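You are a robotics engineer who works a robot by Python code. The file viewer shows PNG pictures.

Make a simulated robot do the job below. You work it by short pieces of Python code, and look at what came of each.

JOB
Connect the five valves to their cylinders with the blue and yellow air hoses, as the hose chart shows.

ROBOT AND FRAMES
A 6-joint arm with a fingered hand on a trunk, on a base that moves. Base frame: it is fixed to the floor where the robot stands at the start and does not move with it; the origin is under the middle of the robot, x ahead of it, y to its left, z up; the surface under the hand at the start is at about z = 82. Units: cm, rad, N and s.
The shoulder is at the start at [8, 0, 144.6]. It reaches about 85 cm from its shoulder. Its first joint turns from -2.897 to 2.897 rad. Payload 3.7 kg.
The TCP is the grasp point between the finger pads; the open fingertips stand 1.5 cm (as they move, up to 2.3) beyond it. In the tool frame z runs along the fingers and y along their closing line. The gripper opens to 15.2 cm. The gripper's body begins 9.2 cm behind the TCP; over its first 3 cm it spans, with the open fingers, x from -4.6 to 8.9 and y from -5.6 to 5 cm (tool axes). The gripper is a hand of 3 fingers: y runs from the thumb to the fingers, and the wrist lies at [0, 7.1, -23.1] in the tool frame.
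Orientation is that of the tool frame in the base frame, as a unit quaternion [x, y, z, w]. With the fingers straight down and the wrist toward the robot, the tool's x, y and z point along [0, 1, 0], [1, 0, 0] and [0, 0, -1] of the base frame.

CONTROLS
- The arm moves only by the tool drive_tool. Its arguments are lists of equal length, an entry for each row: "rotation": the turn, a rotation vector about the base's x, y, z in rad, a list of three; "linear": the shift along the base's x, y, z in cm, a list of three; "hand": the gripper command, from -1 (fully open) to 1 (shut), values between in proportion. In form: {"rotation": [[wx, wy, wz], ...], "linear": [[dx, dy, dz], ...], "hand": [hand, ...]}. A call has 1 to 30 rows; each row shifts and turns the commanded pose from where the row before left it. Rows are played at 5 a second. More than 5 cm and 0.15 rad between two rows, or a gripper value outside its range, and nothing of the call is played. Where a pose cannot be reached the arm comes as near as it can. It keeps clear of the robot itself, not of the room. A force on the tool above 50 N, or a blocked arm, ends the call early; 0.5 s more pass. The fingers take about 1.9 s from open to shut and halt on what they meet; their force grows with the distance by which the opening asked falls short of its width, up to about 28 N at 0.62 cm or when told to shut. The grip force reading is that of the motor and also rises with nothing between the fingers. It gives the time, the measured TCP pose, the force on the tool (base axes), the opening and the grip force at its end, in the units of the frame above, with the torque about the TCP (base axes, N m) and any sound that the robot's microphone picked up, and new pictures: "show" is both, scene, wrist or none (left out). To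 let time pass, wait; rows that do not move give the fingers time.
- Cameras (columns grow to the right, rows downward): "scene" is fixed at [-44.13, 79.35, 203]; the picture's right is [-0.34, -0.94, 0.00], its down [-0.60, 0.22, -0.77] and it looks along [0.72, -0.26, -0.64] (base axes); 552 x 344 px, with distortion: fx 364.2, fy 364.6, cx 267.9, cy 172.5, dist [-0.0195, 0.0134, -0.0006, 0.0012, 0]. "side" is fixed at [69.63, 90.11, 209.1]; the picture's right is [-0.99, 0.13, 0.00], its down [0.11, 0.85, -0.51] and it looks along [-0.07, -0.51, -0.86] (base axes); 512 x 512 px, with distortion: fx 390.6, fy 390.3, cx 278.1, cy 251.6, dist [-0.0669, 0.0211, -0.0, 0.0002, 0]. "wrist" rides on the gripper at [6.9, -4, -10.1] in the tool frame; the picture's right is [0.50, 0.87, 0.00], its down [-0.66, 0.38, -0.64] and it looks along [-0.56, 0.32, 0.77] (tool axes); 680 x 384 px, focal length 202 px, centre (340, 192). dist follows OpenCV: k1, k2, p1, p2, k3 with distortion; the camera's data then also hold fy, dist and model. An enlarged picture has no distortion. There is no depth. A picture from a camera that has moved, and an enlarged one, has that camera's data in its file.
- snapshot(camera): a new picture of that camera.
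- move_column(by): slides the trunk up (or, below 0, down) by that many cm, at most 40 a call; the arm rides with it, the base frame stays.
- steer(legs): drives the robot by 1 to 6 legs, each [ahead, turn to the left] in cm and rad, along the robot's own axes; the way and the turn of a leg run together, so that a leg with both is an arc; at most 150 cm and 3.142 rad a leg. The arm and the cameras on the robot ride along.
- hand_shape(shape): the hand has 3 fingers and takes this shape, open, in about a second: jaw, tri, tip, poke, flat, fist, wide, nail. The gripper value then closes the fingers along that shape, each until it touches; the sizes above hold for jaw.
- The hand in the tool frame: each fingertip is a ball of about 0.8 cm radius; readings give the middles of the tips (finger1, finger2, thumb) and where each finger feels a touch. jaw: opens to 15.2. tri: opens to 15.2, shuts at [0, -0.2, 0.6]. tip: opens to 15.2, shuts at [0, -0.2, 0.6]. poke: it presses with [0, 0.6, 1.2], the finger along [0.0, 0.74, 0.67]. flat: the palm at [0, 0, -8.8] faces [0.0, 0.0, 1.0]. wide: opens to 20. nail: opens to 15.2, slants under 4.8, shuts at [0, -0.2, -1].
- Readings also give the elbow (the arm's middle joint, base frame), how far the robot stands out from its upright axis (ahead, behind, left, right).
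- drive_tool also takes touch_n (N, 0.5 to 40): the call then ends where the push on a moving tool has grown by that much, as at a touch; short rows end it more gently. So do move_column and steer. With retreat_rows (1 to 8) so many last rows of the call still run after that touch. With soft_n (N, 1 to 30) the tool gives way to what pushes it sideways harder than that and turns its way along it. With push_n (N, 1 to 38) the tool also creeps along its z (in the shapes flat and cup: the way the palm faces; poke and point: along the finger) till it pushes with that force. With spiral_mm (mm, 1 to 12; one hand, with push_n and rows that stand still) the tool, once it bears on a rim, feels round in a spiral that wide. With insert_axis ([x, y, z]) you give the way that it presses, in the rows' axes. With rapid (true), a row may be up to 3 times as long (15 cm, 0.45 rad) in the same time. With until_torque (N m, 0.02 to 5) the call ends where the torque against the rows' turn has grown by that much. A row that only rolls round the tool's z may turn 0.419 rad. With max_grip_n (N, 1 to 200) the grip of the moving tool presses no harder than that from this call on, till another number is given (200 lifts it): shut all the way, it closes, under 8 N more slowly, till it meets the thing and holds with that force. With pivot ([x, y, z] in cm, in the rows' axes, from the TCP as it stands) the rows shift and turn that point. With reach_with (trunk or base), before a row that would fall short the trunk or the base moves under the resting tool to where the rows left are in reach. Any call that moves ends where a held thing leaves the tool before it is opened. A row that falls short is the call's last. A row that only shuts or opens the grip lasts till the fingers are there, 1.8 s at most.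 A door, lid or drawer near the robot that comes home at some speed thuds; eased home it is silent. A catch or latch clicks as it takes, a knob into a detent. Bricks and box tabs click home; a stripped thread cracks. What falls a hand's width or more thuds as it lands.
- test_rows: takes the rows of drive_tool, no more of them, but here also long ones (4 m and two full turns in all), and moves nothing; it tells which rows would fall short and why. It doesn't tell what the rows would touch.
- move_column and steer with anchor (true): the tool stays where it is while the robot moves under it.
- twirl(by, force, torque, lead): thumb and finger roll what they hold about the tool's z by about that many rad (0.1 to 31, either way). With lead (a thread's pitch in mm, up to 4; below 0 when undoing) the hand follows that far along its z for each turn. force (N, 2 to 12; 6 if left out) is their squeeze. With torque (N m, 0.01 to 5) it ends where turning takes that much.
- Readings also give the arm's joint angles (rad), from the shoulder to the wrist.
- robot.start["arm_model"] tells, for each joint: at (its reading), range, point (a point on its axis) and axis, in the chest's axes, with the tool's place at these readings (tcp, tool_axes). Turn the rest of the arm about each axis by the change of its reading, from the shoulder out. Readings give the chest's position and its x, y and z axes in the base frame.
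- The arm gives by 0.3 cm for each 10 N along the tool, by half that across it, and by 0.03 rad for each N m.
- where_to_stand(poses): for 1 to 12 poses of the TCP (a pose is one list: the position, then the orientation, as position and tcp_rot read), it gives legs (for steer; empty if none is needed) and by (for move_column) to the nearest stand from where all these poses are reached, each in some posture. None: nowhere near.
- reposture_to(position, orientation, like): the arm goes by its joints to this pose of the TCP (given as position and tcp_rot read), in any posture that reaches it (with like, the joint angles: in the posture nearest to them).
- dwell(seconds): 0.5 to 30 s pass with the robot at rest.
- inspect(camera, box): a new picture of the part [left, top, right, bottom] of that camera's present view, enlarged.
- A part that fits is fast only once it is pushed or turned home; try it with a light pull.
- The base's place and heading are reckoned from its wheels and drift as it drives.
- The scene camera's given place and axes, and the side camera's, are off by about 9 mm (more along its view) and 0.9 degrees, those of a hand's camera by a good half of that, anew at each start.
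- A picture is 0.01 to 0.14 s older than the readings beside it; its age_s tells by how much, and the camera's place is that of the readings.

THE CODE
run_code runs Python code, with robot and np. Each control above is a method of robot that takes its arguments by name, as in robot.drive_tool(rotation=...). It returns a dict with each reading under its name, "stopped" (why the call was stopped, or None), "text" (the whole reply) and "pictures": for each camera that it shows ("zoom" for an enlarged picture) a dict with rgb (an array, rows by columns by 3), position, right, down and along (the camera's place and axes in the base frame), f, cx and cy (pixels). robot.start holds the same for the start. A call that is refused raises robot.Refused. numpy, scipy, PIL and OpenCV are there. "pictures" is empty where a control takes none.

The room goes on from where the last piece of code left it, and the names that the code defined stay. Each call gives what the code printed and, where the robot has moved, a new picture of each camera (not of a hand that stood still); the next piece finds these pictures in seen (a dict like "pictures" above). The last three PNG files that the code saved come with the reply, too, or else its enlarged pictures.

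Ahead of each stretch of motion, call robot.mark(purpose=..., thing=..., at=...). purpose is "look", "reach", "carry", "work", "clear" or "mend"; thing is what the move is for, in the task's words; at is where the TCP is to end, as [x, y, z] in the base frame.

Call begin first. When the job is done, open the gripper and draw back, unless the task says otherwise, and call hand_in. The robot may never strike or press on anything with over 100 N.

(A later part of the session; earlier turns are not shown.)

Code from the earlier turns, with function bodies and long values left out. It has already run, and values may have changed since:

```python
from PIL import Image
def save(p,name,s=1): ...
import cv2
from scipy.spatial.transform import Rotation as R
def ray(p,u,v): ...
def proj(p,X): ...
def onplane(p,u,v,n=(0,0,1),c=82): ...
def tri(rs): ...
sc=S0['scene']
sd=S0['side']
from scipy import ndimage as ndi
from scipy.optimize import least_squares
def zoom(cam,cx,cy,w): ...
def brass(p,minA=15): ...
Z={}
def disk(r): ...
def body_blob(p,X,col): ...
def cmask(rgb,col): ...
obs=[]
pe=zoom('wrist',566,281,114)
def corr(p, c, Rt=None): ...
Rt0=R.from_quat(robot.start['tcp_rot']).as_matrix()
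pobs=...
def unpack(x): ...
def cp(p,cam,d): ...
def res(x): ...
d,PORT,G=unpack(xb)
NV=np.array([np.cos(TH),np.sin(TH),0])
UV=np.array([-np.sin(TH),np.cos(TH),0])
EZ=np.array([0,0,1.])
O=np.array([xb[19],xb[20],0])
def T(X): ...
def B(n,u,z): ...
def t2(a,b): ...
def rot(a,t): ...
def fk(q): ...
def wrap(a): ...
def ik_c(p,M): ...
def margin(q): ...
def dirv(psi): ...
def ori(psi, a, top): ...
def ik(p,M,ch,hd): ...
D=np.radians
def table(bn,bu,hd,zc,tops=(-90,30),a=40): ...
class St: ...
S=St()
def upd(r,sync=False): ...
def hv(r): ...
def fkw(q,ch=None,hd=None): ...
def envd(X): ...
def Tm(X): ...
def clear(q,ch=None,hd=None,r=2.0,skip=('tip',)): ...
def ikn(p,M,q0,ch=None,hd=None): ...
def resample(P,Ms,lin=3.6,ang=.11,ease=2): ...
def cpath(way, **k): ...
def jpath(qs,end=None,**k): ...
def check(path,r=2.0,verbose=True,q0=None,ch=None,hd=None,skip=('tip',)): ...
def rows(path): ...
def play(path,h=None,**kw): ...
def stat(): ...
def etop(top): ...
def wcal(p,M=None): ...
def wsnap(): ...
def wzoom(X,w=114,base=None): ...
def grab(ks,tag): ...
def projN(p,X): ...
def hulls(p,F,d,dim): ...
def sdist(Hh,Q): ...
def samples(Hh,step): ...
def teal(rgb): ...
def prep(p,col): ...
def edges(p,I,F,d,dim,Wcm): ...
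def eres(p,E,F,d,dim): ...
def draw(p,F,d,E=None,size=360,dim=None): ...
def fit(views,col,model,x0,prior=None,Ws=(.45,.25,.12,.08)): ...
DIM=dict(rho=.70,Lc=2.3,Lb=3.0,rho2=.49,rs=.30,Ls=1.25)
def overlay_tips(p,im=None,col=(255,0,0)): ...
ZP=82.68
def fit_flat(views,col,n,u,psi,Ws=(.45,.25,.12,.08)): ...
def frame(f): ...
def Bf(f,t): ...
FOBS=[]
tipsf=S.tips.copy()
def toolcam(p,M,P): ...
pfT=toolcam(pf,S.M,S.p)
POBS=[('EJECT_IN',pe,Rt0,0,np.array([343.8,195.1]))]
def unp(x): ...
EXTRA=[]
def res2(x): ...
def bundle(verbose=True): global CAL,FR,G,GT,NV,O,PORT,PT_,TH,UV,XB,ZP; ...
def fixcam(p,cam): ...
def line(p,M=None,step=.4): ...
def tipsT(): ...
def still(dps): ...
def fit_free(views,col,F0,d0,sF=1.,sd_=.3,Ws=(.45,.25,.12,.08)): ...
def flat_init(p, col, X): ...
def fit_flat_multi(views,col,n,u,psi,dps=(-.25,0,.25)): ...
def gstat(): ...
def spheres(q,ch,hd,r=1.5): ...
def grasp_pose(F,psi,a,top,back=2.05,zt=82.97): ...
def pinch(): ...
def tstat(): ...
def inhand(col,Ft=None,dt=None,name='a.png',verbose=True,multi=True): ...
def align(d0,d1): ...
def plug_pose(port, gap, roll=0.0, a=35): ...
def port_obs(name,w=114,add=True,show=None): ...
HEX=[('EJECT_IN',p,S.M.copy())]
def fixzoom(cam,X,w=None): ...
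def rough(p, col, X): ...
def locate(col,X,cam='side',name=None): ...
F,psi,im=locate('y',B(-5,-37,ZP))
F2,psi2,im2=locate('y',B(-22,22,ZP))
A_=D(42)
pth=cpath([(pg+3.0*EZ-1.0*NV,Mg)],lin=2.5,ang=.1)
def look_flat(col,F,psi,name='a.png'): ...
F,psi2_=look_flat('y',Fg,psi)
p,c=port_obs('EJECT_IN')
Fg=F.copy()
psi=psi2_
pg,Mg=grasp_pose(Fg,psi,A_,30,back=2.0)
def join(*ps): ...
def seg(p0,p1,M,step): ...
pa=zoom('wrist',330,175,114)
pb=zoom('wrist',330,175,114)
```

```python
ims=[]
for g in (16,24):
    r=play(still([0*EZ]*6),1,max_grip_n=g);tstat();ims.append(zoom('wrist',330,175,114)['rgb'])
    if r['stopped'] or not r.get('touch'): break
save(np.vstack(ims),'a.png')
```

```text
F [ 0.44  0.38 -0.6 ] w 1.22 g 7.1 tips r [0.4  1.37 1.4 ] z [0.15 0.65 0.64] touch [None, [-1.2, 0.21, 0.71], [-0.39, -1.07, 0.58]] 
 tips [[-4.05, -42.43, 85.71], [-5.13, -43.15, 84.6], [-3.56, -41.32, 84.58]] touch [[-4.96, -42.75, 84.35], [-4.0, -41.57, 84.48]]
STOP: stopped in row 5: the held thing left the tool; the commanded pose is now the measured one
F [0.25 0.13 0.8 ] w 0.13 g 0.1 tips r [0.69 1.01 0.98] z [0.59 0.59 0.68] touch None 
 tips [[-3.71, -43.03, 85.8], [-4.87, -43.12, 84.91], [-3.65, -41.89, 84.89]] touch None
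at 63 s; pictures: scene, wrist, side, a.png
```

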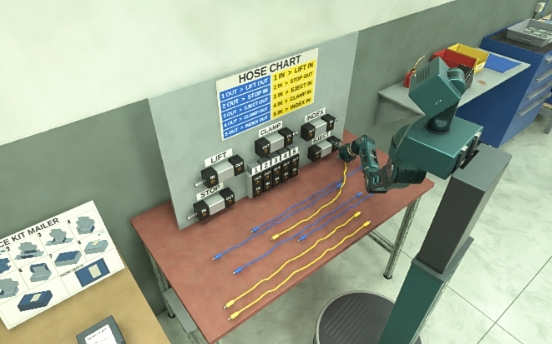

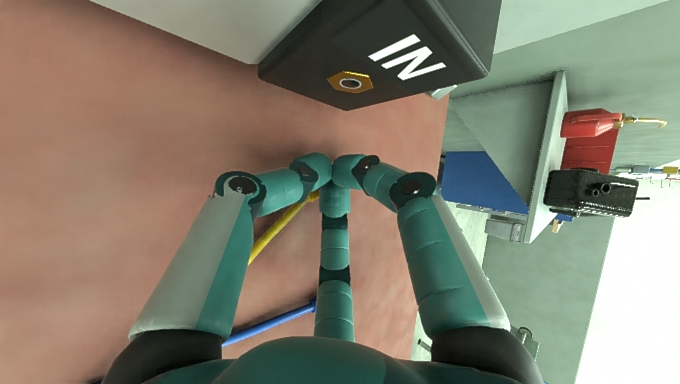

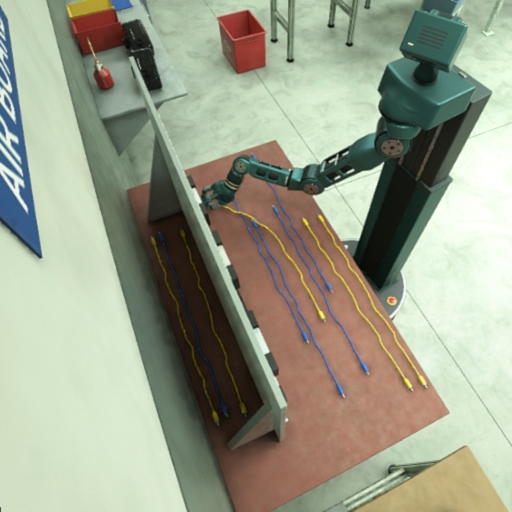

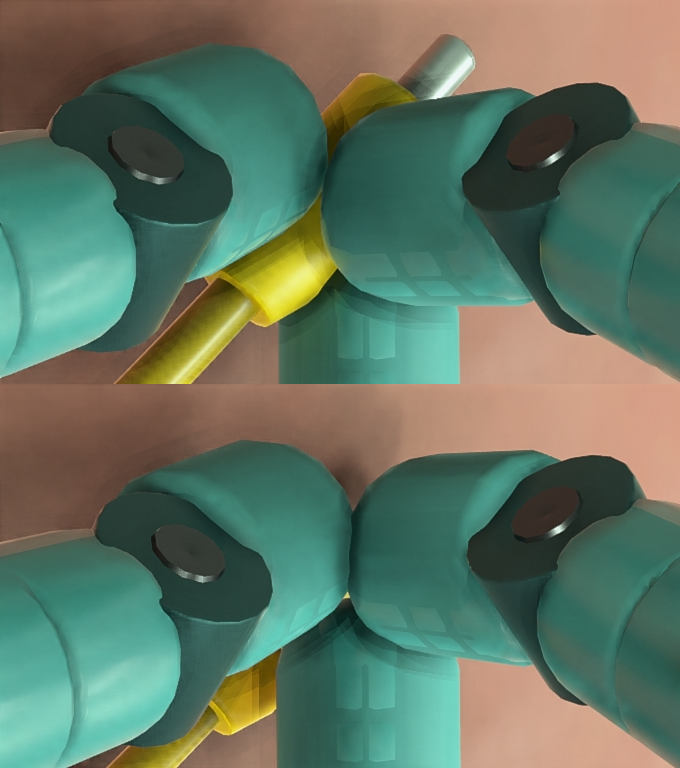

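```python
pth=cpath([(pg+3.0*EZ-.8*dirv(psi),Mg)],lin=1);pth=join(pth,(pth[0][-1:].repeat(3,0),pth[1][-1:].repeat(3,0)))
r=play(pth,hv(1.62),max_grip_n=8);stat()
F,psi_s,im=locate('y',Fg-1.5*dirv(psi),name='b.png')
F,psi2_=look_flat('y',Fg,psi)
```

```text
T [ -5.1  -41.55  86.72] err [-0.06 -0.   -0.24] 0.006 F [-0.03  0.22 -0.3 ] q [ 0.82  0.56  1.24  0.58 -1.38  0.84] zc 129.3 tips r [1.58 1.63 1.54] z [0.71 0.64 0.6 ] grip 0.1 
side F [  9.47 -33.91] yaw -92.3 e 0.33
flat [ -3.49 -44.18] yaw -45.1 shift [-0.51 -0.84] inl 70 e 0.52
at 64 s; pictures: scene, wrist, side, b.png, a.png
```

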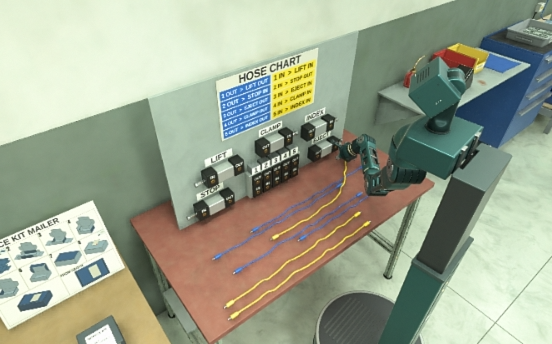

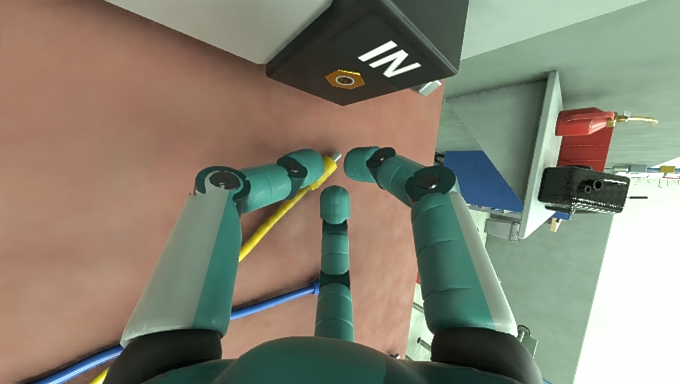

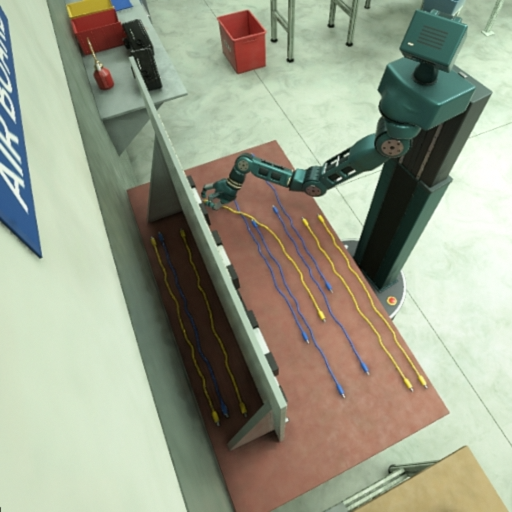

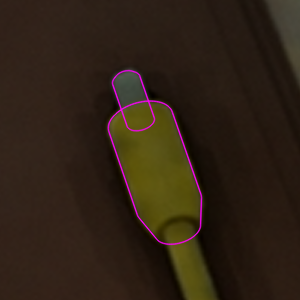

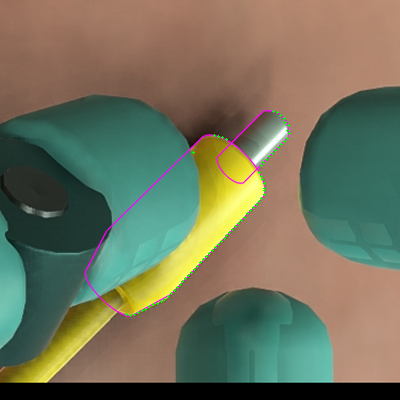

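```python
Fg=F.copy();psi=psi2_;A_=D(40);pg,Mg=grasp_pose(Fg,psi,A_,30,back=2.0)
r=play(join(line(pg+1.3*EZ,Mg,.6),seg(pg+1.3*EZ,pg-.25*EZ,Mg,.26)),touch_n=3.5);tstat()
r=play(still([0*EZ]*4),hv(1.24),max_grip_n=8);tstat()
robot.mark(purpose='carry',thing='yellow air hose',at=(PORT['EJECT_IN']-2*NV).tolist())
r=play(still([.3*EZ,.5*EZ,.6*EZ,.6*EZ,.5*EZ]),hv(1.24),max_grip_n=14);tstat()
ims=[zoom('wrist',330,175,114)['rgb']]
def hand_at(F,psi,a):
    M=ori(psi,a,S.top);pin=F-2.0*dirv(psi)+.28*EZ;return pin-M@(-0.73*etop(S.top)+[0,0,.6]),M
for n_,u_,z_,ps in((-4.5,-42.8,87.5,-32),(-4.8,-41,89.2,-16),(-4.5,-39.6,89.3,0)):
    if not S.r.get('touch'): break
    r=play(cpath([hand_at(B(n_,u_,z_),D(ps),A_)],lin=.8,ang=.05,ease=1));gstat();ims.append(zoom('wrist',330,175,114)['rgb'])
while len(ims)<4: ims.append(ims[-1]*0)
save(np.vstack([np.hstack(ims[:2]),np.hstack(ims[2:])]),'a.png')
```

```text
STOP: stopped in row 10: the force on the tool changed by as much as was asked; the commanded pose now lies on the row's line, as far along as the tool got
F [0.47 0.16 2.1 ] w 1.52 g 0.1 tips r [1.58 1.68 1.54] z [0.71 0.57 0.6 ] touch [None, [-1.21, 0.21, 0.75], [-0.47, -1.58, 1.41]] 
 tips [[-3.63, -43.72, 84.73], [-5.84, -43.47, 82.89], [-3.81, -41.65, 83.01]] touch [[-5.32, -43.14, 82.77], [-3.71, -42.03, 82.16]]
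F [ 0.6  -0.09  0.8 ] w 1.39 g 3.7 tips r [0.92 1.58 1.51] z [0.42 0.46 0.48] touch [None, [-1.13, 0.18, 0.55], [-0.5, -1.01, 0.69]] 
 tips [[-4.14, -43.19, 84.38], [-5.85, -43.41, 83.07], [-3.93, -41.52, 83.06]] touch [[-5.39, -42.92, 82.91], [-4.38, -42.03, 82.79]]
F [ 0.54 -0.6  -0.5 ] w 1.3 g 6.3 tips r [0.46 1.48 1.39] z [0.13 0.57 0.68] touch [None, [-1.04, 0.16, 0.66], [-0.38, -0.96, 0.73]] 
 tips [[-4.76, -43.01, 86.67], [-5.89, -43.54, 85.48], [-4.01, -41.86, 85.47]] touch [[-5.43, -43.1, 85.36], [-4.47, -42.23, 85.32]]
F [0.09 0.29 0.4 ] w 1.3 g 6.5 tips r [0.46 1.48 1.39] z [0.13 0.57 0.68] touch [None, [-1.04, 0.17, 0.69], [-0.37, -0.98, 0.71]] 
F [ 0.53  0.99 -0.1 ] w 1.3 g 5.8 tips r [0.46 1.48 1.39] z [0.13 0.57 0.68] touch [None, [-1.12, 0.12, 0.67], [-0.46, -0.98, 0.75]] 
F [-0.28 -0.22 -0.2 ] w 1.29 g 6.5 tips r [0.46 1.47 1.32] z [0.13 0.55 0.61] touch [None, [-1.12, 0.18, 0.87], [-0.37, -0.91, 0.8]]
at 75 s; pictures: scene, wrist, side, a.png
```

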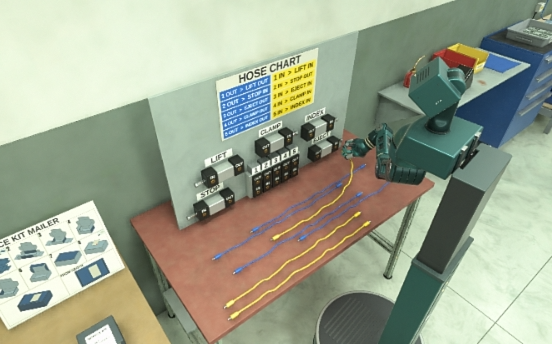

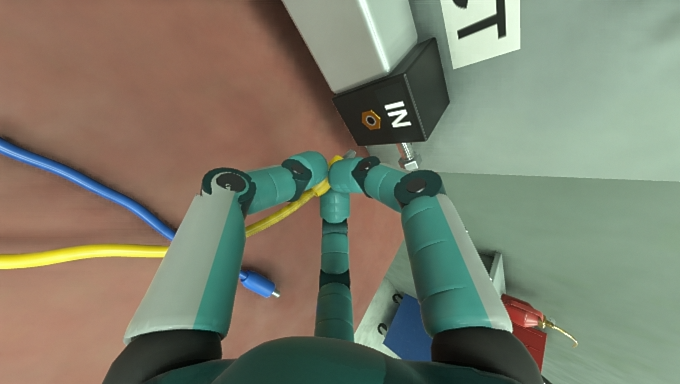

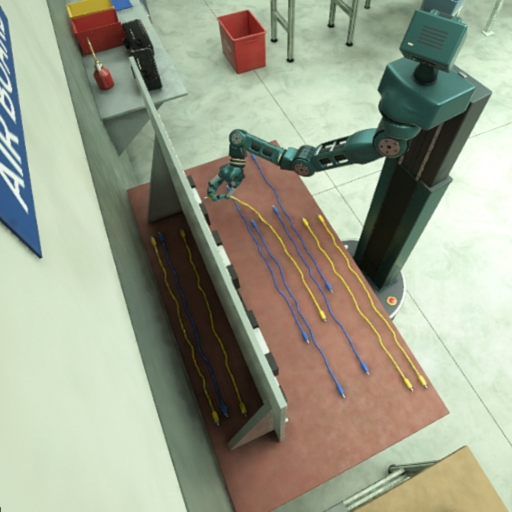

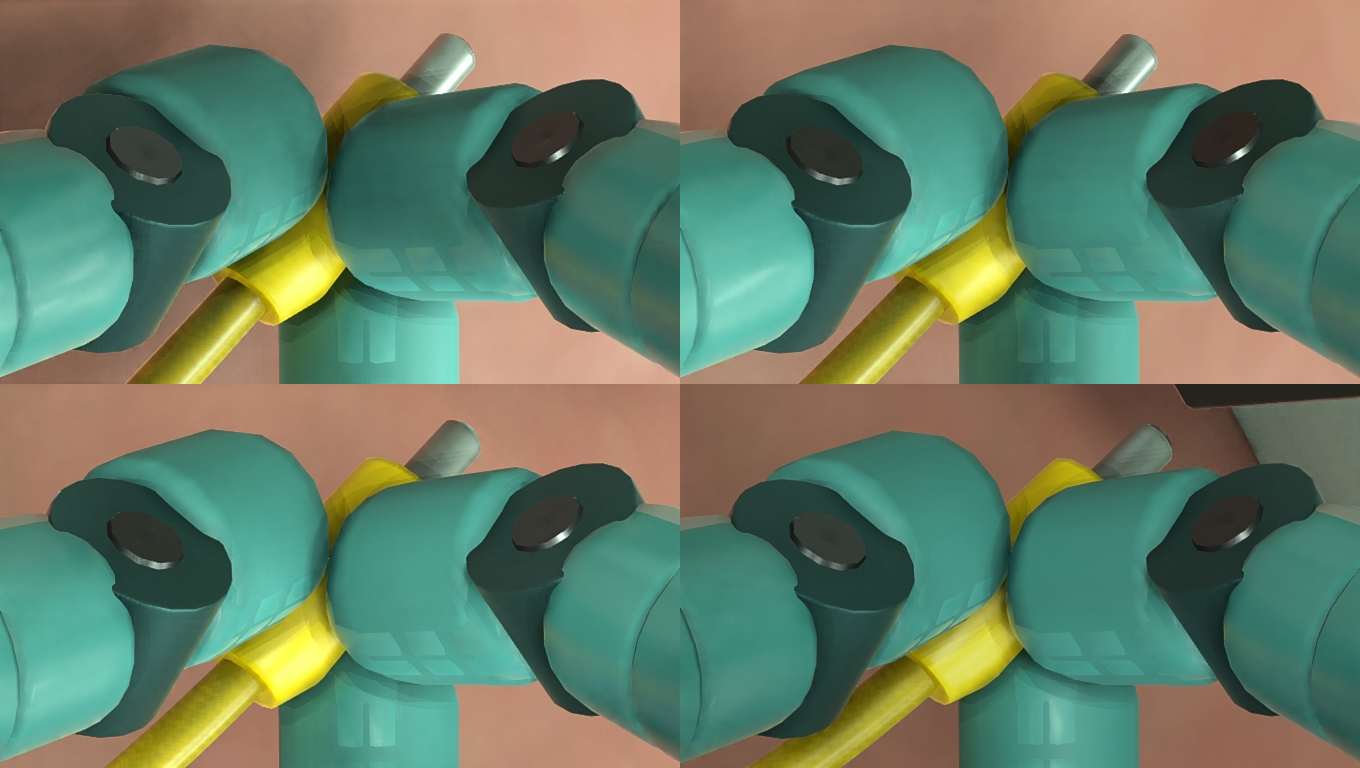

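```python
def hexfit(p,X0,Rh=None,free=True):
    # front face of the brass hexagon; returns centre (and radius if the depth is held)
    hsv=cv2.cvtColor(p['rgb'],cv2.COLOR_RGB2HSV).astype(int);m=(hsv[...,0]>=9)&(hsv[...,0]<=23)&(hsv[...,1]>140)&(hsv[...,2]>45)
    m=ndi.binary_opening(m,iterations=2);L,n=ndi.label(ndi.binary_dilation(m,iterations=6));uv=proj(p,X0);ppc=p['f']/((X0-p['position'])@p['along'])
    cs=[(np.linalg.norm(np.array(ndi.center_of_mass(m*(L==i)))[::-1]-uv),i) for i in range(1,n+1) if (m*(L==i)).sum()>.12*ppc**2]
    if not cs: return None
    mm=m&(L==min(cs)[1]);ys,xs=np.nonzero(mm);hull=cv2.convexHull(np.c_[xs,ys].astype(np.int32));Mo=cv2.moments(hull);c0=np.array([Mo['m10'],Mo['m01']])/Mo['m00']
    o,dr=ray(p,*(c0+.5));Xs=o+dr*np.linalg.norm(X0-o)
    if np.linalg.norm(c0-uv)>1.2*ppc: return None
    V=np.array([np.sin(a)*UV+np.cos(a)*EZ for a in np.arange(6)*np.pi/3]);r0=Rh or .9
    e1=np.cross(dr,EZ);e1/=np.linalg.norm(e1);e2=np.cross(dr,e1)
    def model(x): return (Xs+e1*x[0]+e2*x[1]+dr*x[2],r0) if Rh else (Xs+e1*x[0]+e2*x[1],r0+x[2])
    ch=p['rgb'].astype(np.float32);sig=cv2.GaussianBlur(ch[...,0]-ch[...,2],(0,0),.7);tl=ndi.binary_dilation(teal(p['rgb']),iterations=2).astype(np.float32);x=np.zeros(3)
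    for W in(.25,.12,.05):
        X,rr=model(x);Hh=projN(p,X+rr*V);Q,Nn=samples(Hh,2.);t=np.arange(-W*ppc-2,W*ppc+2,.25);XY=(Q[:,None]+Nn[:,None]*t[None,:,None]).astype(np.float32)
        s=cv2.remap(sig,XY[...,0],XY[...,1],cv2.INTER_LINEAR);g=-np.gradient(s,axis=1);j=g.argmax(1);ii=np.arange(len(Q));oc=cv2.remap(tl,XY[...,0],XY[...,1],cv2.INTER_LINEAR)[ii,j]
        ok=(g[ii,j]>2.5)&(oc<.5)&(j>0)&(j<len(t)-1);E=(Q+Nn*t[j][:,None])[ok]
        # the rim (0.06 thick) shows on the sides that face the camera
        def f(x):
            X,rr=model(x);uvs=projN(p,np.vstack([X+rr*V,X+rr*V+.06*NV]));return np.r_[sdist(uvs[cv2.convexHull(uvs.astype(np.float32),returnPoints=False)[:,0]],E),x[2]*.5]
        s_=least_squares(f,x,loss='cauchy',f_scale=1.,x_scale='jac');x=s_.x
    X,rr=model(x);return X,rr,float(np.sqrt(np.mean(np.minimum(s_.fun**2,9)))),len(E)
S.wp=wsnap();p=wzoom(PORT['EJECT_IN']);HEX.append(('EJECT_IN',p,S.M.copy()))
POBS[:]=POBS[:1]
for k,pp,M in HEX:
    X,rr,e,n=hexfit(wcal(pp,M),PORT[k]);POBS.append((k,pp,M,1,proj(wcal(pp,M),X)));print(T(X),round(rr,3),round(e,2),n)
def res2(x):
    d,P,Gt,fr=unp(x);r=[]
    for k,cam,p,c in obs:
        if cam!='wrist': r+=list((proj(corr(p,d[cam]),Bf(fr[0],Gt[k]))-c-.5)/.7)
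    for z_,k,a,b in pobs: r+=list((proj(corr(Z[z_],d['scene']),Bf(fr[0],P[k]))-[a+.5,b+.5])/.4)
    def w(p,M,X,c):
        q=corr(p,d['wrist'],M);return list((proj(q,X)-c)/(p['f']*(.09/((X-q['position'])@q['along'])+.001)))
    for k,p,M,st,c in FOBS: r+=w(p,M,Bf(fr[st],Gt[k]+[0,-1.45 if k[-1]=='R' else 1.45,0]),c)
    for k,p,M,st,c in POBS: r+=w(p,M,Bf(fr[st],P[k]),c)
    c=corr(pfT,d['wrist']);a=[proj(c,t) for t in tipsf];r+=[((a[0][0]+a[2][0])/2-684.5/2)/2.5,(a[1][0]-696/2)/2.5]
    for cam,s in(('scene',1),('side',1),('wrist',.55)): r+=list(d[cam][:3]/(.6*s))+list(d[cam][3:]/(.009*s))
    r+=[(x[18]-82.7)/.05,x[23]/.3]
    for i in range(1,len(fr)): r+=list((fr[i]-fr[i-1])/[.03,3,3])
    for f in EXTRA: r+=list(f(x))
    return np.array(r)
s=bundle()
for k,pp,M in HEX+[('EJECT_IN',pe,Rt0)]:
    X,rr,e,n=hexfit(wcal(pp,M),PORT[k]);print(T(X),round(rr,3),round(e,2),n)
print(PT_['EJECT_IN'])
save(zoom('wrist',350,150,150),'a.png',1.5)
ps=fixzoom('side',S.p);pn=fixzoom('scene',S.p);save(ps,'b.png',1.5);save(pn,'c.png',1.5)
```

```text
[ -0.23 -39.48  89.07] 0.896 1.22 175
[ -0.1  -39.42  89.16] 0.894 1.62 292
[ -0.09 -39.46  89.17] 0.9 1.24 178
cost 10.2/157 wrist [ 0.01  0.33 -0.04] [-0.31  0.62  0.36] sd [0.12 0.07 0.1 ] [0.28 0.3  0.34] 
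layout [ 82.66   5.59  86.05  92.35   6.49  -0.    32.96  89.38  26.97 104.84   0.01 107.84 -26.95 104.85 -32.95  89.33] 
frame [31.3  77.39 30.93] sd [0.42 0.41 0.19]
[ -0.14 -39.46  89.21] 0.88 1.19 175
[  0.   -39.38  89.29] 0.872 1.63 292
[ -0.02 -39.43  89.3 ] 0.885 1.18 178
[  0.07 -39.34  89.35] 0.894 1.0 140
[ -0.   -39.44  89.33]
at 76 s; pictures: a.png, b.png, c.png
```

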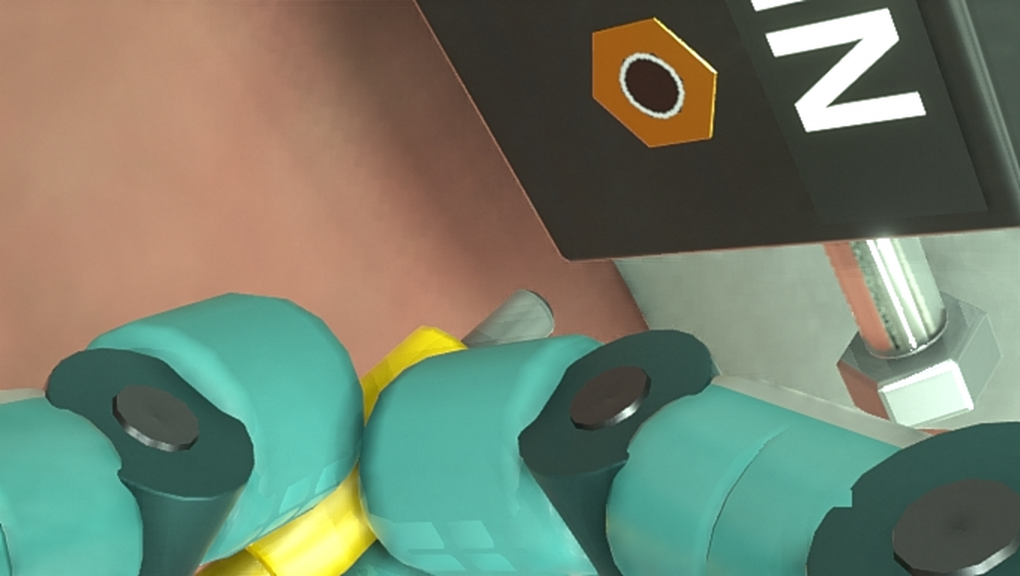

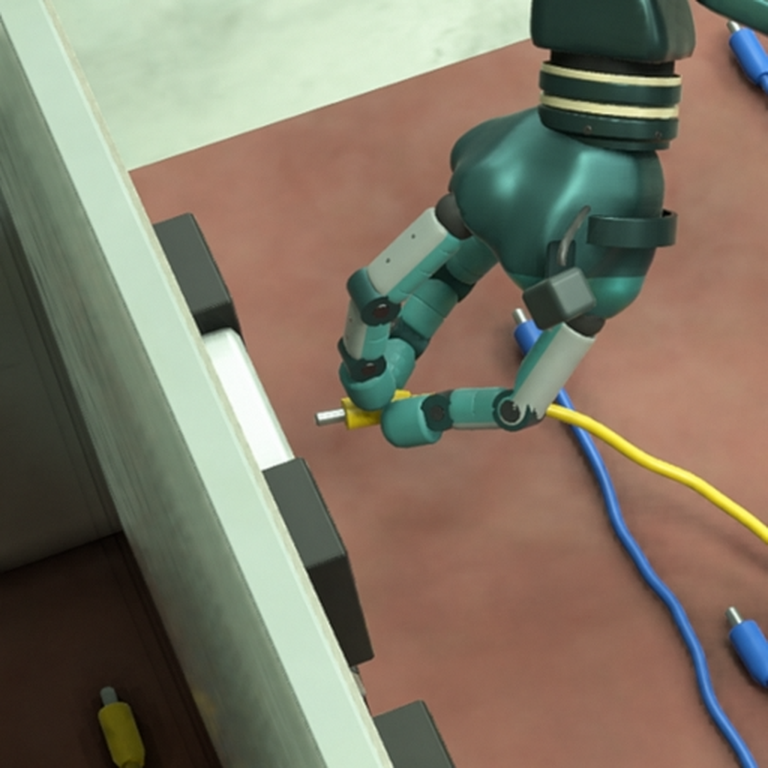

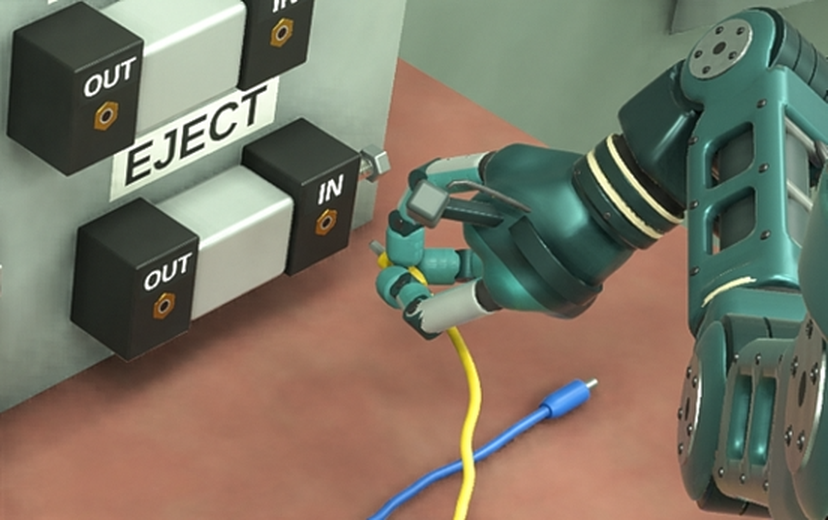

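```python
RH=.89
def shifted(p,t): q=dict(p);q['position']=p['position']+t;return q
def fit_multi(views,col,F0,d0,sF=.25,sd_=.15,soff=.15,Ws=(.3,.18,.1,.06),Is=None,extra=None):
    a=np.cross(d0,[.1,.2,1.]);a/=np.linalg.norm(a);b=np.cross(d0,a);Is=Is or [prep(p,col) for p in views];x=np.zeros(5+3*(len(views)-1))
    def model(x):
        d=d0+a*x[3]+b*x[4];return F0+x[:3],d/np.linalg.norm(d),[views[0]]+[shifted(p,x[5+3*i:8+3*i]) for i,p in enumerate(views[1:])]
    for W in Ws:
        F,d,V=model(x);Es=[edges(p,I,F,d,DIM,W if i==0 else max(W,.15)) for i,(p,I) in enumerate(zip(V,Is))]
        def f(x):
            F,d,V=model(x);c=1.+W*8;r=[]
            for i,(p,E) in enumerate(zip(V,Es)):
                e=eres(p,E,F,d,DIM)*(1 if i==0 else 1.6);r.append(np.sign(e)*c*np.sqrt(np.log1p((e/c)**2)))
            return np.r_[np.concatenate(r),2*x[:3]/sF,2*x[3:5]/sd_,2*x[5:]/soff,extra(F,d) if extra else []]
        x=least_squares(f,x,x_scale='jac').x
    F,d,V=model(x);inl=[int((np.abs(eres(p,E,F,d,DIM))<(1.3 if i==0 else .7)).sum()) for i,(p,E) in enumerate(zip(V,Es))]
    return F,d,V,Es,inl
def pinch_term(F,d):
    # the axis runs midway between the two lower fingertips
    lo=[i for i,t in enumerate((30,150,-90)) if t!=S.top];A,Bb=[S.p+S.M@S.tips[i] for i in lo]
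    da=np.linalg.norm(np.cross(A-F,d));db=np.linalg.norm(np.cross(Bb-F,d));return [(da-db)/.25*2,(da+db-2.62)/.25*2]
def inhand(col,cams=('side',),name='a.png',a=40,prev=False,verbose=True):
    pc_=wcal(zoom('wrist',334,168,114));e_=etop(S.top);ez=np.array([0,0,1.])
    if prev: Ft,dt=S.Ft,S.dt
    else:
        dt=np.cos(D(a))*ez+np.sin(D(a))*e_;up=-np.sin(D(a))*ez+np.cos(D(a))*e_;Ft=-.73*e_+.6*ez-S.sink*up+2.0*dt
    F0=S.p+S.M@Ft;d0=S.M@dt;views=[pc_]+[fixzoom(c,F0) for c in cams];Is=[prep(p,col) for p in views];best=None
    sdir=np.cross(d0,pc_['along']);sdir/=np.linalg.norm(sdir);c0=F0-2*d0
    for g,o in((0,0),(.12,0),(-.12,0),(0,.25),(0,-.25)):
        d1=d0+g*sdir;d1/=np.linalg.norm(d1);o_=fit_multi(views,col,c0+(2+o)*d1,d1,Is=Is,extra=pinch_term)
        if best is None or sum(o_[4])>sum(best[4]): best=o_
    F,d,V,Es,inl=best;S.Ft=S.M.T@(F-S.p);S.dt=S.M.T@d;S.pc=pc_
    if verbose: print('in hand: moved',S.Ft-Ft,'turned %.1f'%np.degrees(np.arccos(min(1,S.dt@dt))),'beta %.1f'%np.degrees(np.arccos(S.dt[2])),'inl',inl,'| yaw %.1f pitch %.1f'%(np.degrees(np.arctan2(d@UV,d@NV)),np.degrees(np.arcsin(d[2]))),'tip',T(F+d*DIM['Ls']),'offs',[(v['position']-p['position']).round(2) for v,p in zip(V[1:],views[1:])])
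    if name: save(np.hstack([draw(p,F,d,E if i==0 else None,size=380) for i,(p,E) in enumerate(zip(V,Es))]),name)
    return F,d
S.sink=.3
F,d=inhand('y',cams=('side','scene'))
X,rr,e,n=hexfit(wcal(p),PORT['EJECT_IN'],RH);print(T(X),e,n)
```

```text
in hand: moved [-0.03  0.29  0.05] turned 9.4 beta 48.0 inl [41, 51, 29] | yaw -5.1 pitch 7.7 tip [ -3.15 -40.05  89.36] offs [array([0.15, 0.03, 0.01]), array([0.03, 0.04, 0.01])]
[  0.02 -39.46  89.26] 1.2355123781164226 178
at 76 s; pictures: a.png
```

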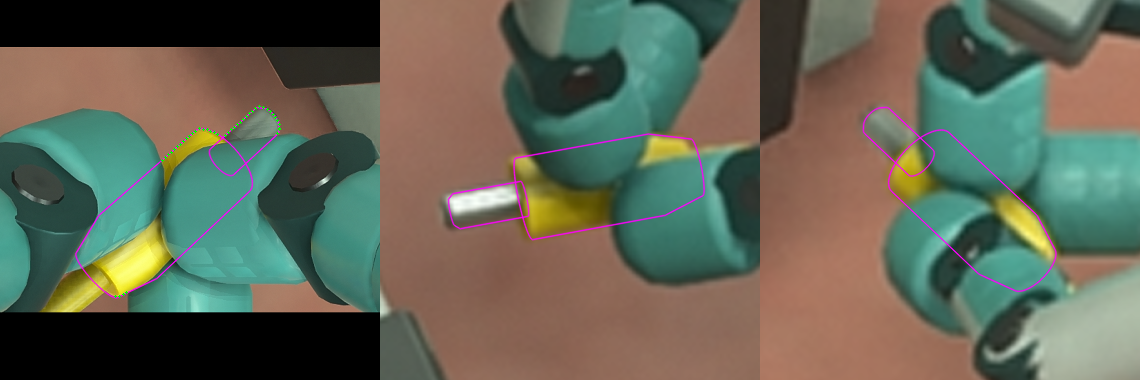

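```python
def to_port(X,gap,frac=1.,F=None,d=None):
    # turn about the plug's tip so that it lies along the normal, and bring the tip gap cm before X; relative to the present readings
    F=S.p+S.M@S.Ft;d=S.M@S.dt;tip=F+d*DIM['Ls'];A=R.from_rotvec(R.from_matrix(align(d,NV)).as_rotvec()*frac).as_matrix()
    pn=X-gap*NV+A@(S.p-tip);return S.cp+(pn-S.p),A@S.cM
def see_port(name,add=True):
    S.wp=wsnap();p=wzoom(PORT[name]);o=hexfit(wcal(p),PORT[name],RH)
    if o is None: print('port not seen');return None
    X,rr,e,n=o;print(name,'seen',T(X),'model',PT_[name],'e %.2f n %d'%(e,n))
    if add and n>90: POBS.append((name,p,S.M.copy(),S.st,proj(wcal(p),X)))
    return X
pth=cpath([to_port(X,.5)],lin=.7,ang=.04,ease=1);r=play(pth);gstat()
X=see_port('EJECT_IN');F,d=inhand('y',cams=('side','scene'),prev=True)
```

```text
F [-0.04  0.54  0.9 ] w 1.3 g 6.5 tips r [0.46 1.47 1.32] z [0.13 0.55 0.61] touch [None, [-1.08, 0.21, 0.8], [-0.47, -0.87, 0.67]] 
EJECT_IN seen [  0.06 -39.57  89.14] model [ -0.   -39.44  89.33] e 1.27 n 97
in hand: moved [-0.03  0.03  0.06] turned 2.6 beta 50.2 inl [44, 30, 22] | yaw 1.1 pitch 2.4 tip [ -0.36 -39.31  89.38] offs [array([ 0.06,  0.03, -0.01]), array([-0.  , -0.01,  0.  ])]
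at 78 s; pictures: scene, wrist, side, a.png
```

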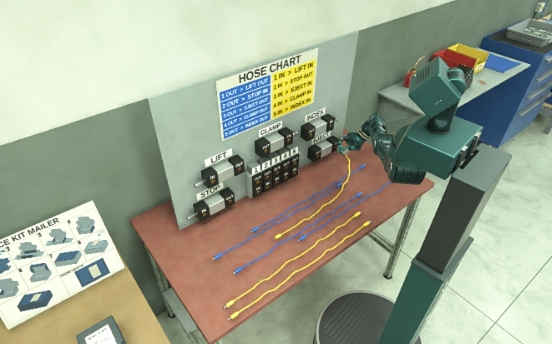

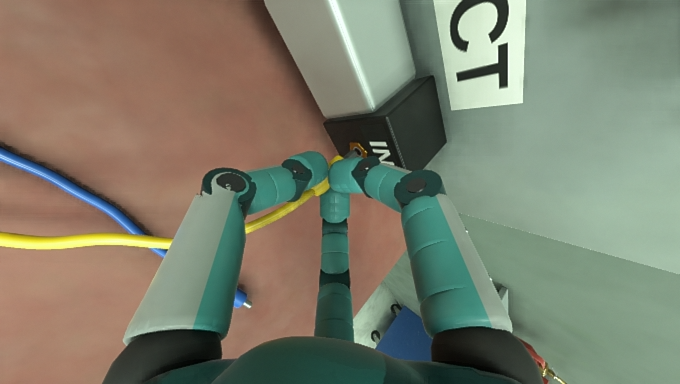

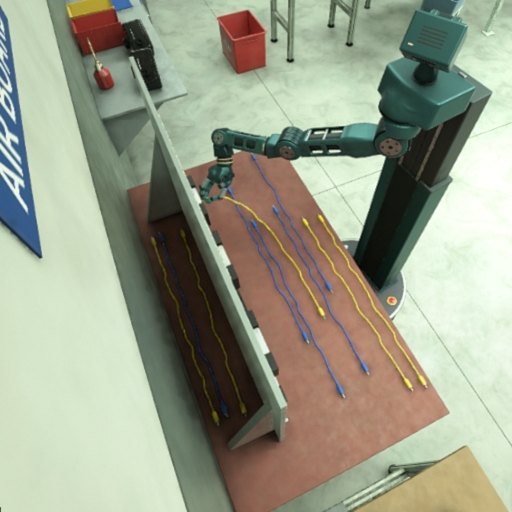

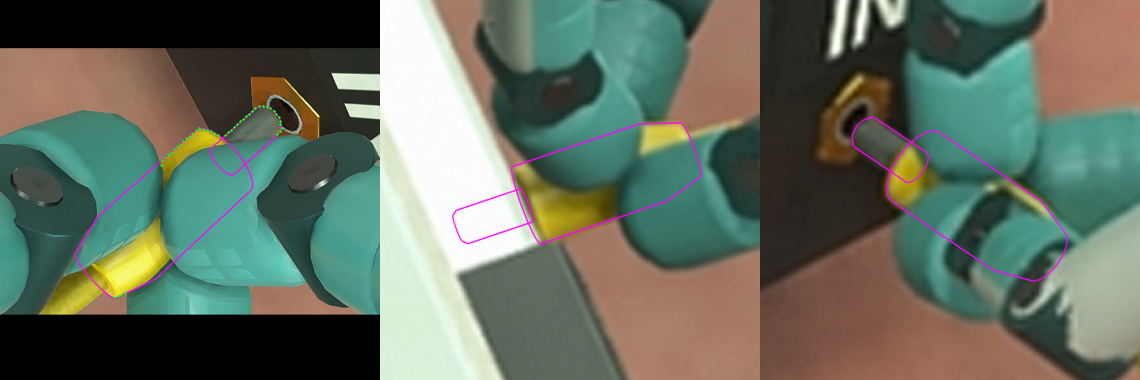

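```python
POBS.pop()
p1=S.cp-.15*UV-.1*EZ+.1*NV
r=play(join(line(p1,step=.3),seg(p1,p1+1.3*NV,S.cM,.15)),touch_n=2.5);stat();gstat()
pw=zoom('wrist',345,160,114);pn=fixzoom('scene',S.p);save(pw,'a.png',1.3);save(Image.fromarray(pn['rgb'][100:240,170:340]).resize((850,700),Image.BICUBIC).__array__(),'b.png')
```

```text
STOP: stopped in row 7: the held thing left the tool; the commanded pose is now the measured one
T [ -3.11 -39.25  90.68] err [0. 0. 0.] 0.000 F [ 0.7  -0.12 -0.1 ] q [ 0.9   1.16  0.22  0.61 -1.66 -0.07] zc 129.27 tips r [0.82 0.81 0.88] z [0.35 0.41 0.44] grip 9.0 
F [ 0.7  -0.12 -0.1 ] w 0.87 g 9.0 tips r [0.82 0.81 0.88] z [0.35 0.41 0.44] touch None 
Traceback (most recent call last):
  File "code54", line 4, in <module>
    pw=zoom('wrist',345,160,114);pn=fixzoom('scene',S.p);save(pw,'a.png',1.3);save(Image.fromarray(pn['rgb'][100:240,170:340]).resize((850,700),Image.BICUBIC).__array__(),'b.png')
                                                                                   ^^^^^^^^^^^^^^^^^^^^^^^^^^^^^^^^^^^^^^^^^^^^^^^^^^^^^^^^^^^^^^^^^^^^^^^^^^^^^^^^^^^^^
AttributeError: 'Image' object has no attribute '__array__'
at 80 s; pictures: scene, wrist, side, a.png
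```

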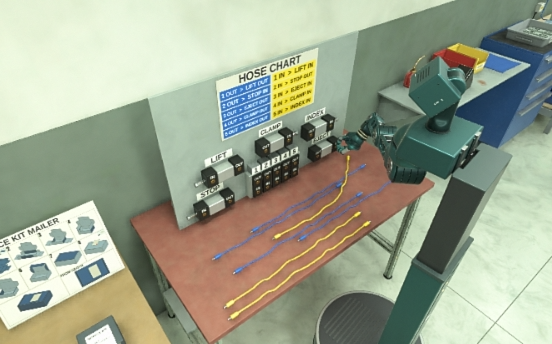

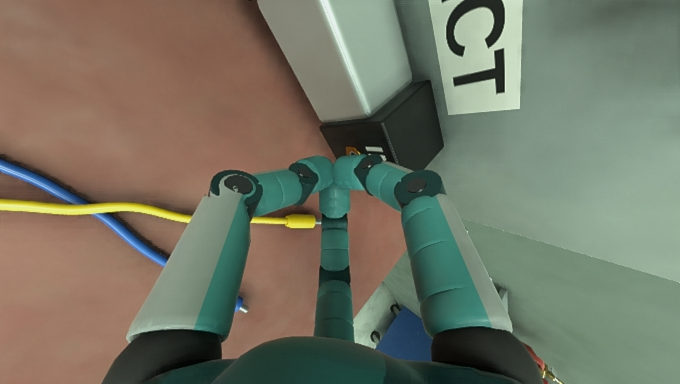

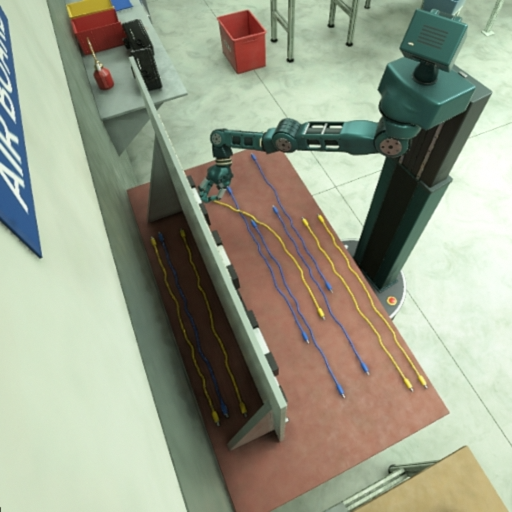

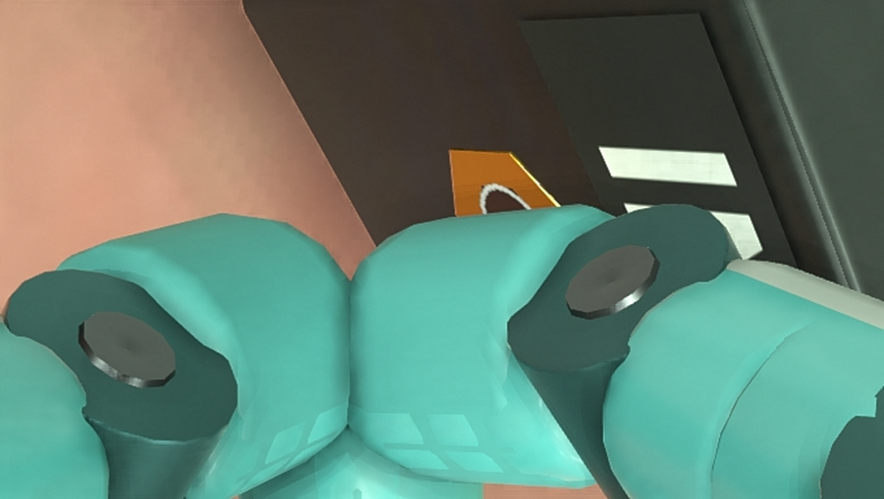

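```python
def look_new(col,X,name='a.png',w=170):
    S.wp=wsnap();p=wcal(wzoom(X,w));n,u,a=rough(p,col,X);x,(F,d,_),Es,e=fit_flat_multi([p],col,n,u,a,dps=(-.2,0,.2));print('wrist F',x[:2],'yaw %.1f'%np.degrees(x[2]),'inl',(np.abs(eres(p,Es[0],F,d,DIM))<1.2).sum())
    if name: save(draw(p,F,d,Es[0],size=350),name)
    return F,x[2]
Xr=onplane(wcal(seen['wrist']),300,221,c=ZP);F,psi=look_new('y',Xr)
def topview(p,n0,n1,u0,u1,ppc=10,z=82.3):
    nn,uu=np.meshgrid(np.arange(n1,n0,-1/ppc),np.arange(u1,u0,-1/ppc),indexing='ij');X=O+nn.reshape(-1,1)*NV+uu.reshape(-1,1)*UV+z*EZ
    uv=projN(p,X).astype(np.float32);uv[(X-p['position'])@p['along']<1]=-10
    return cv2.remap(p['rgb'],uv[:,0].reshape(nn.shape),uv[:,1].reshape(nn.shape),cv2.INTER_CUBIC)
def tablemap(name='b.png',cam='side',n0=-48,n1=4,u0=-66,u1=66,ppc=10):
    out=None
    for ua,ub in zip(np.linspace(u1,u0,4)[:-1],np.linspace(u1,u0,4)[1:]):
        base=fixcam(sd if cam=='side' else sc,cam);cs=np.array([proj(base,B(n,u,82.3)) for n in(n0,n1) for u in(ua,ub)]);lo=cs.min(0)-4;hi=cs.max(0)+4
        W,H=(512,512) if cam=='side' else (552,344);p=fixcam(zoom(cam,*((lo+hi)/2),min(W,max(hi[0]-lo[0],(hi[1]-lo[1])*W/H))),cam)
        t=topview(p,n0,n1,ub,ua,ppc);out=t if out is None else np.hstack([out,t])
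    for u in range(int(np.ceil(u0/10))*10,int(u1)+1,10):
        x=int((u1-u)*ppc);cv2.line(out,(x,0),(x,8),(255,255,255),1);cv2.putText(out,str(u),(x-12,22),0,.45,(255,255,255),1)
    for n in range(int(np.ceil(n0/10))*10,int(n1)+1,10):
        y=int((n1-n)*ppc);cv2.line(out,(0,y),(8,y),(255,255,255),1);cv2.putText(out,str(n),(10,y+5),0,.45,(255,255,255),1)
    save(out,name);return out
tm=tablemap()
```

```text
wrist F [ -4.18 -45.66] yaw -48.2 inl 97
at 80 s; pictures: a.png, b.png
```

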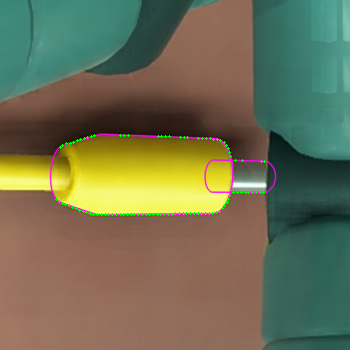

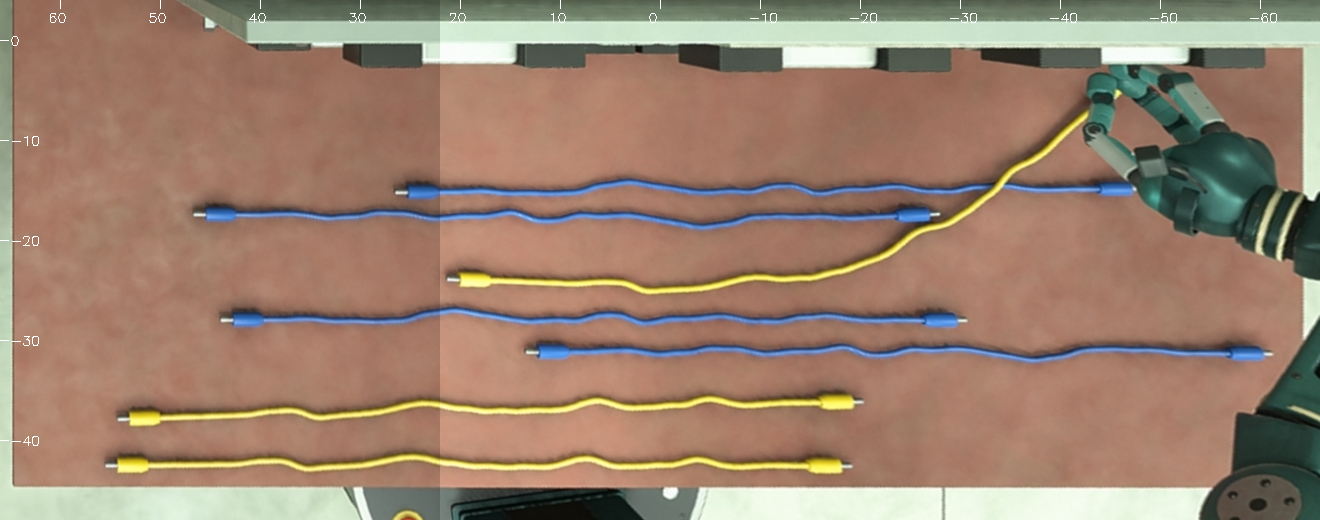

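```python
def hover_pose(F,psi,a,top=None):
    pg,Mg=grasp_pose(F,psi,a,S.top if top is None else top,back=2.05);return pg+3.0*EZ-.8*dirv(psi),Mg
def weak_pick(F,psi,a,lift=2.2,g2=12):
    pg,Mg=grasp_pose(F,psi,a,S.top,back=2.05)
    r=play(join(line(pg+1.3*EZ,Mg,.7),seg(pg+1.3*EZ,pg-.25*EZ,Mg,.26)),touch_n=3.5);zt=tipsT()[:,2];S.ztouch=np.sort(zt)[:2].mean()
    r=play(still([0*EZ]*4),hv(1.24),max_grip_n=8);print('pinch: tips z %.2f'%S.ztouch,end=' ');gstat()
    t=S.r.get('touch');return bool(t) and sum(v is not None for v in t)>=2
A_=D(35);Fg=F.copy();ph,Mh=hover_pose(Fg,psi,A_)
robot.mark(purpose='mend',thing='yellow air hose',at=ph.tolist())
pth=cpath([(B(-7,-42,89.5),ori(D(-25),D(40),30)),(ph,Mh)],lin=2.5,ang=.1);check(pth,r=1.6)
r=play(pth,hv(1.62),max_grip_n=8);stat()
F,psi=look_flat('y',Fg,psi)
```

```text
rows 12 joint margin 0.19 max step 0.31 clear (2.0, 'finger', 'EJECT', 0) end q [ 0.82  0.48  1.32  0.54 -1.21  0.86]
T [ -6.24 -43.37  87.05] err [-0.17  0.09  0.09] 0.006 F [-0.34 -0.41  0.3 ] q [ 0.82  0.47  1.33  0.55 -1.22  0.87] zc 129.24 tips r [1.64 1.64 1.73] z [0.6  0.54 0.56] grip 0.1 
flat [ -4.18 -45.59] yaw -48.5 shift [-0.    0.07] inl 24 e 0.34
at 83 s; pictures: scene, wrist, side, a.png
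```

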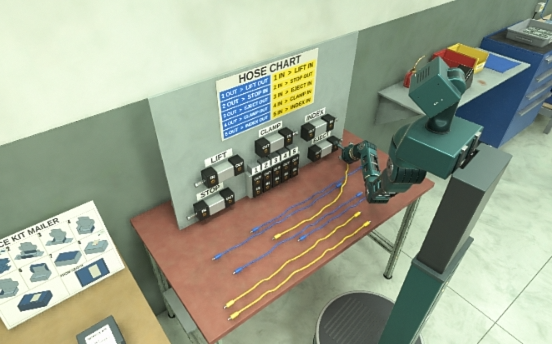

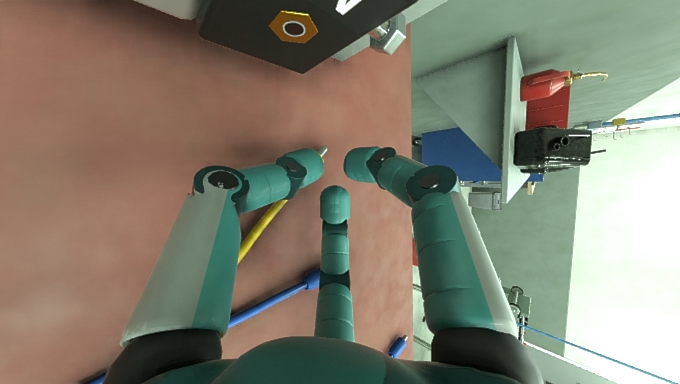

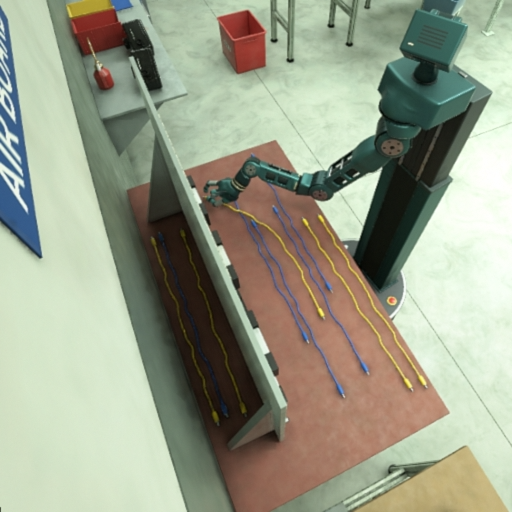

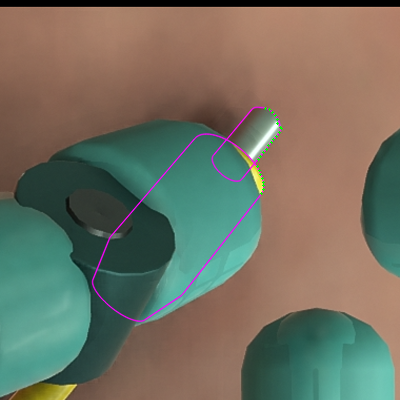

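```python
def hose_line(p,col,X,half=2.5,wid=.9,psi=None,z=82.3):
    # centre and heading of a hose near X, from its colour in picture p
    m=cmask(p['rgb'],col);m=ndi.binary_opening(m,iterations=1);ys,xs=np.nonzero(m)
    dd=np.outer((xs+.5-p['cx'])/p['f'],p['right'])+np.outer((ys+.5-p['cy'])/p['f'],p['down'])+p['along'];Q=p['position']+dd*((z-p['position'][2])/dd[:,2])[:,None]
    c=X.copy();c[2]=z
    for it in range(3):
        d=dirv(psi);s=dirv(psi+np.pi/2);a=(Q-c)@d;b=(Q-c)@s;k=(abs(a)<half)&(abs(b)<wid)
        if k.sum()<20: return None
        A=[];Bm=[];W=[]
        for a0 in np.arange(-half,half,.25):
            kk=k&(a>=a0)&(a<a0+.25)
            if kk.sum()>3: A.append(a0+.125);lo,hi=np.percentile(b[kk],[2,98]);Bm.append((lo+hi)/2);W.append(hi-lo)
        A,Bm,W=map(np.array,(A,Bm,W));g=W>.8*np.percentile(W,75);co=np.polyfit(A[g],Bm[g],1) if np.ptp(A[g])>1.5 else np.array([0,Bm[g].mean()])
        c=c+s*co[1];psi=psi+np.arctan(co[0])
    return c,psi,(A[g].min(),A[g].max())
def hold_pose(pin,psi,a,dz):
    # pinch point over pin, dz above the height at which the tips stand on the table
    M=ori(psi,a,S.top);pin=pin.copy();pin[2]=82.97+dz;return pin-M@(-0.79*etop(S.top)+[0,0,.6]),M
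C,cps,_=hose_line(fixzoom('side',B(-31,-48.3,82.3)),'b',B(-31.1,-48.3,82.3),psi=D(-90));print(T(C),np.degrees(cps))
if weak_pick(F,psi,A_):
    robot.mark(purpose='mend',thing='yellow air hose',at=hold_pose(C,cps,A_,0)[0].tolist())
    way=[hold_pose(F-2.05*dirv(psi)-.5*NV,psi,A_,1.8),hold_pose(B(-13,-46.5,0),D(-64),A_,2.6),hold_pose(B(-22,-48,0),D(-80),A_,2.4),hold_pose(C,cps,A_,1.3)]
    pth=cpath(way,lin=1.8,ang=.06);check(pth,r=1.5);r=play(pth,max_grip_n=13);tstat()
    save(zoom('wrist',335,170,200),'a.png',1.3)
```

```text
Traceback (most recent call last):
  File "code57", line 19, in <module>
    C,cps,_=hose_line(fixzoom('side',B(-31,-48.3,82.3)),'b',B(-31.1,-48.3,82.3),psi=D(-90));print(T(C),np.degrees(cps))
    ^^^^^^^
TypeError: cannot unpack non-iterable NoneType object
at 83 s; pictures: 221_zoom.png
```

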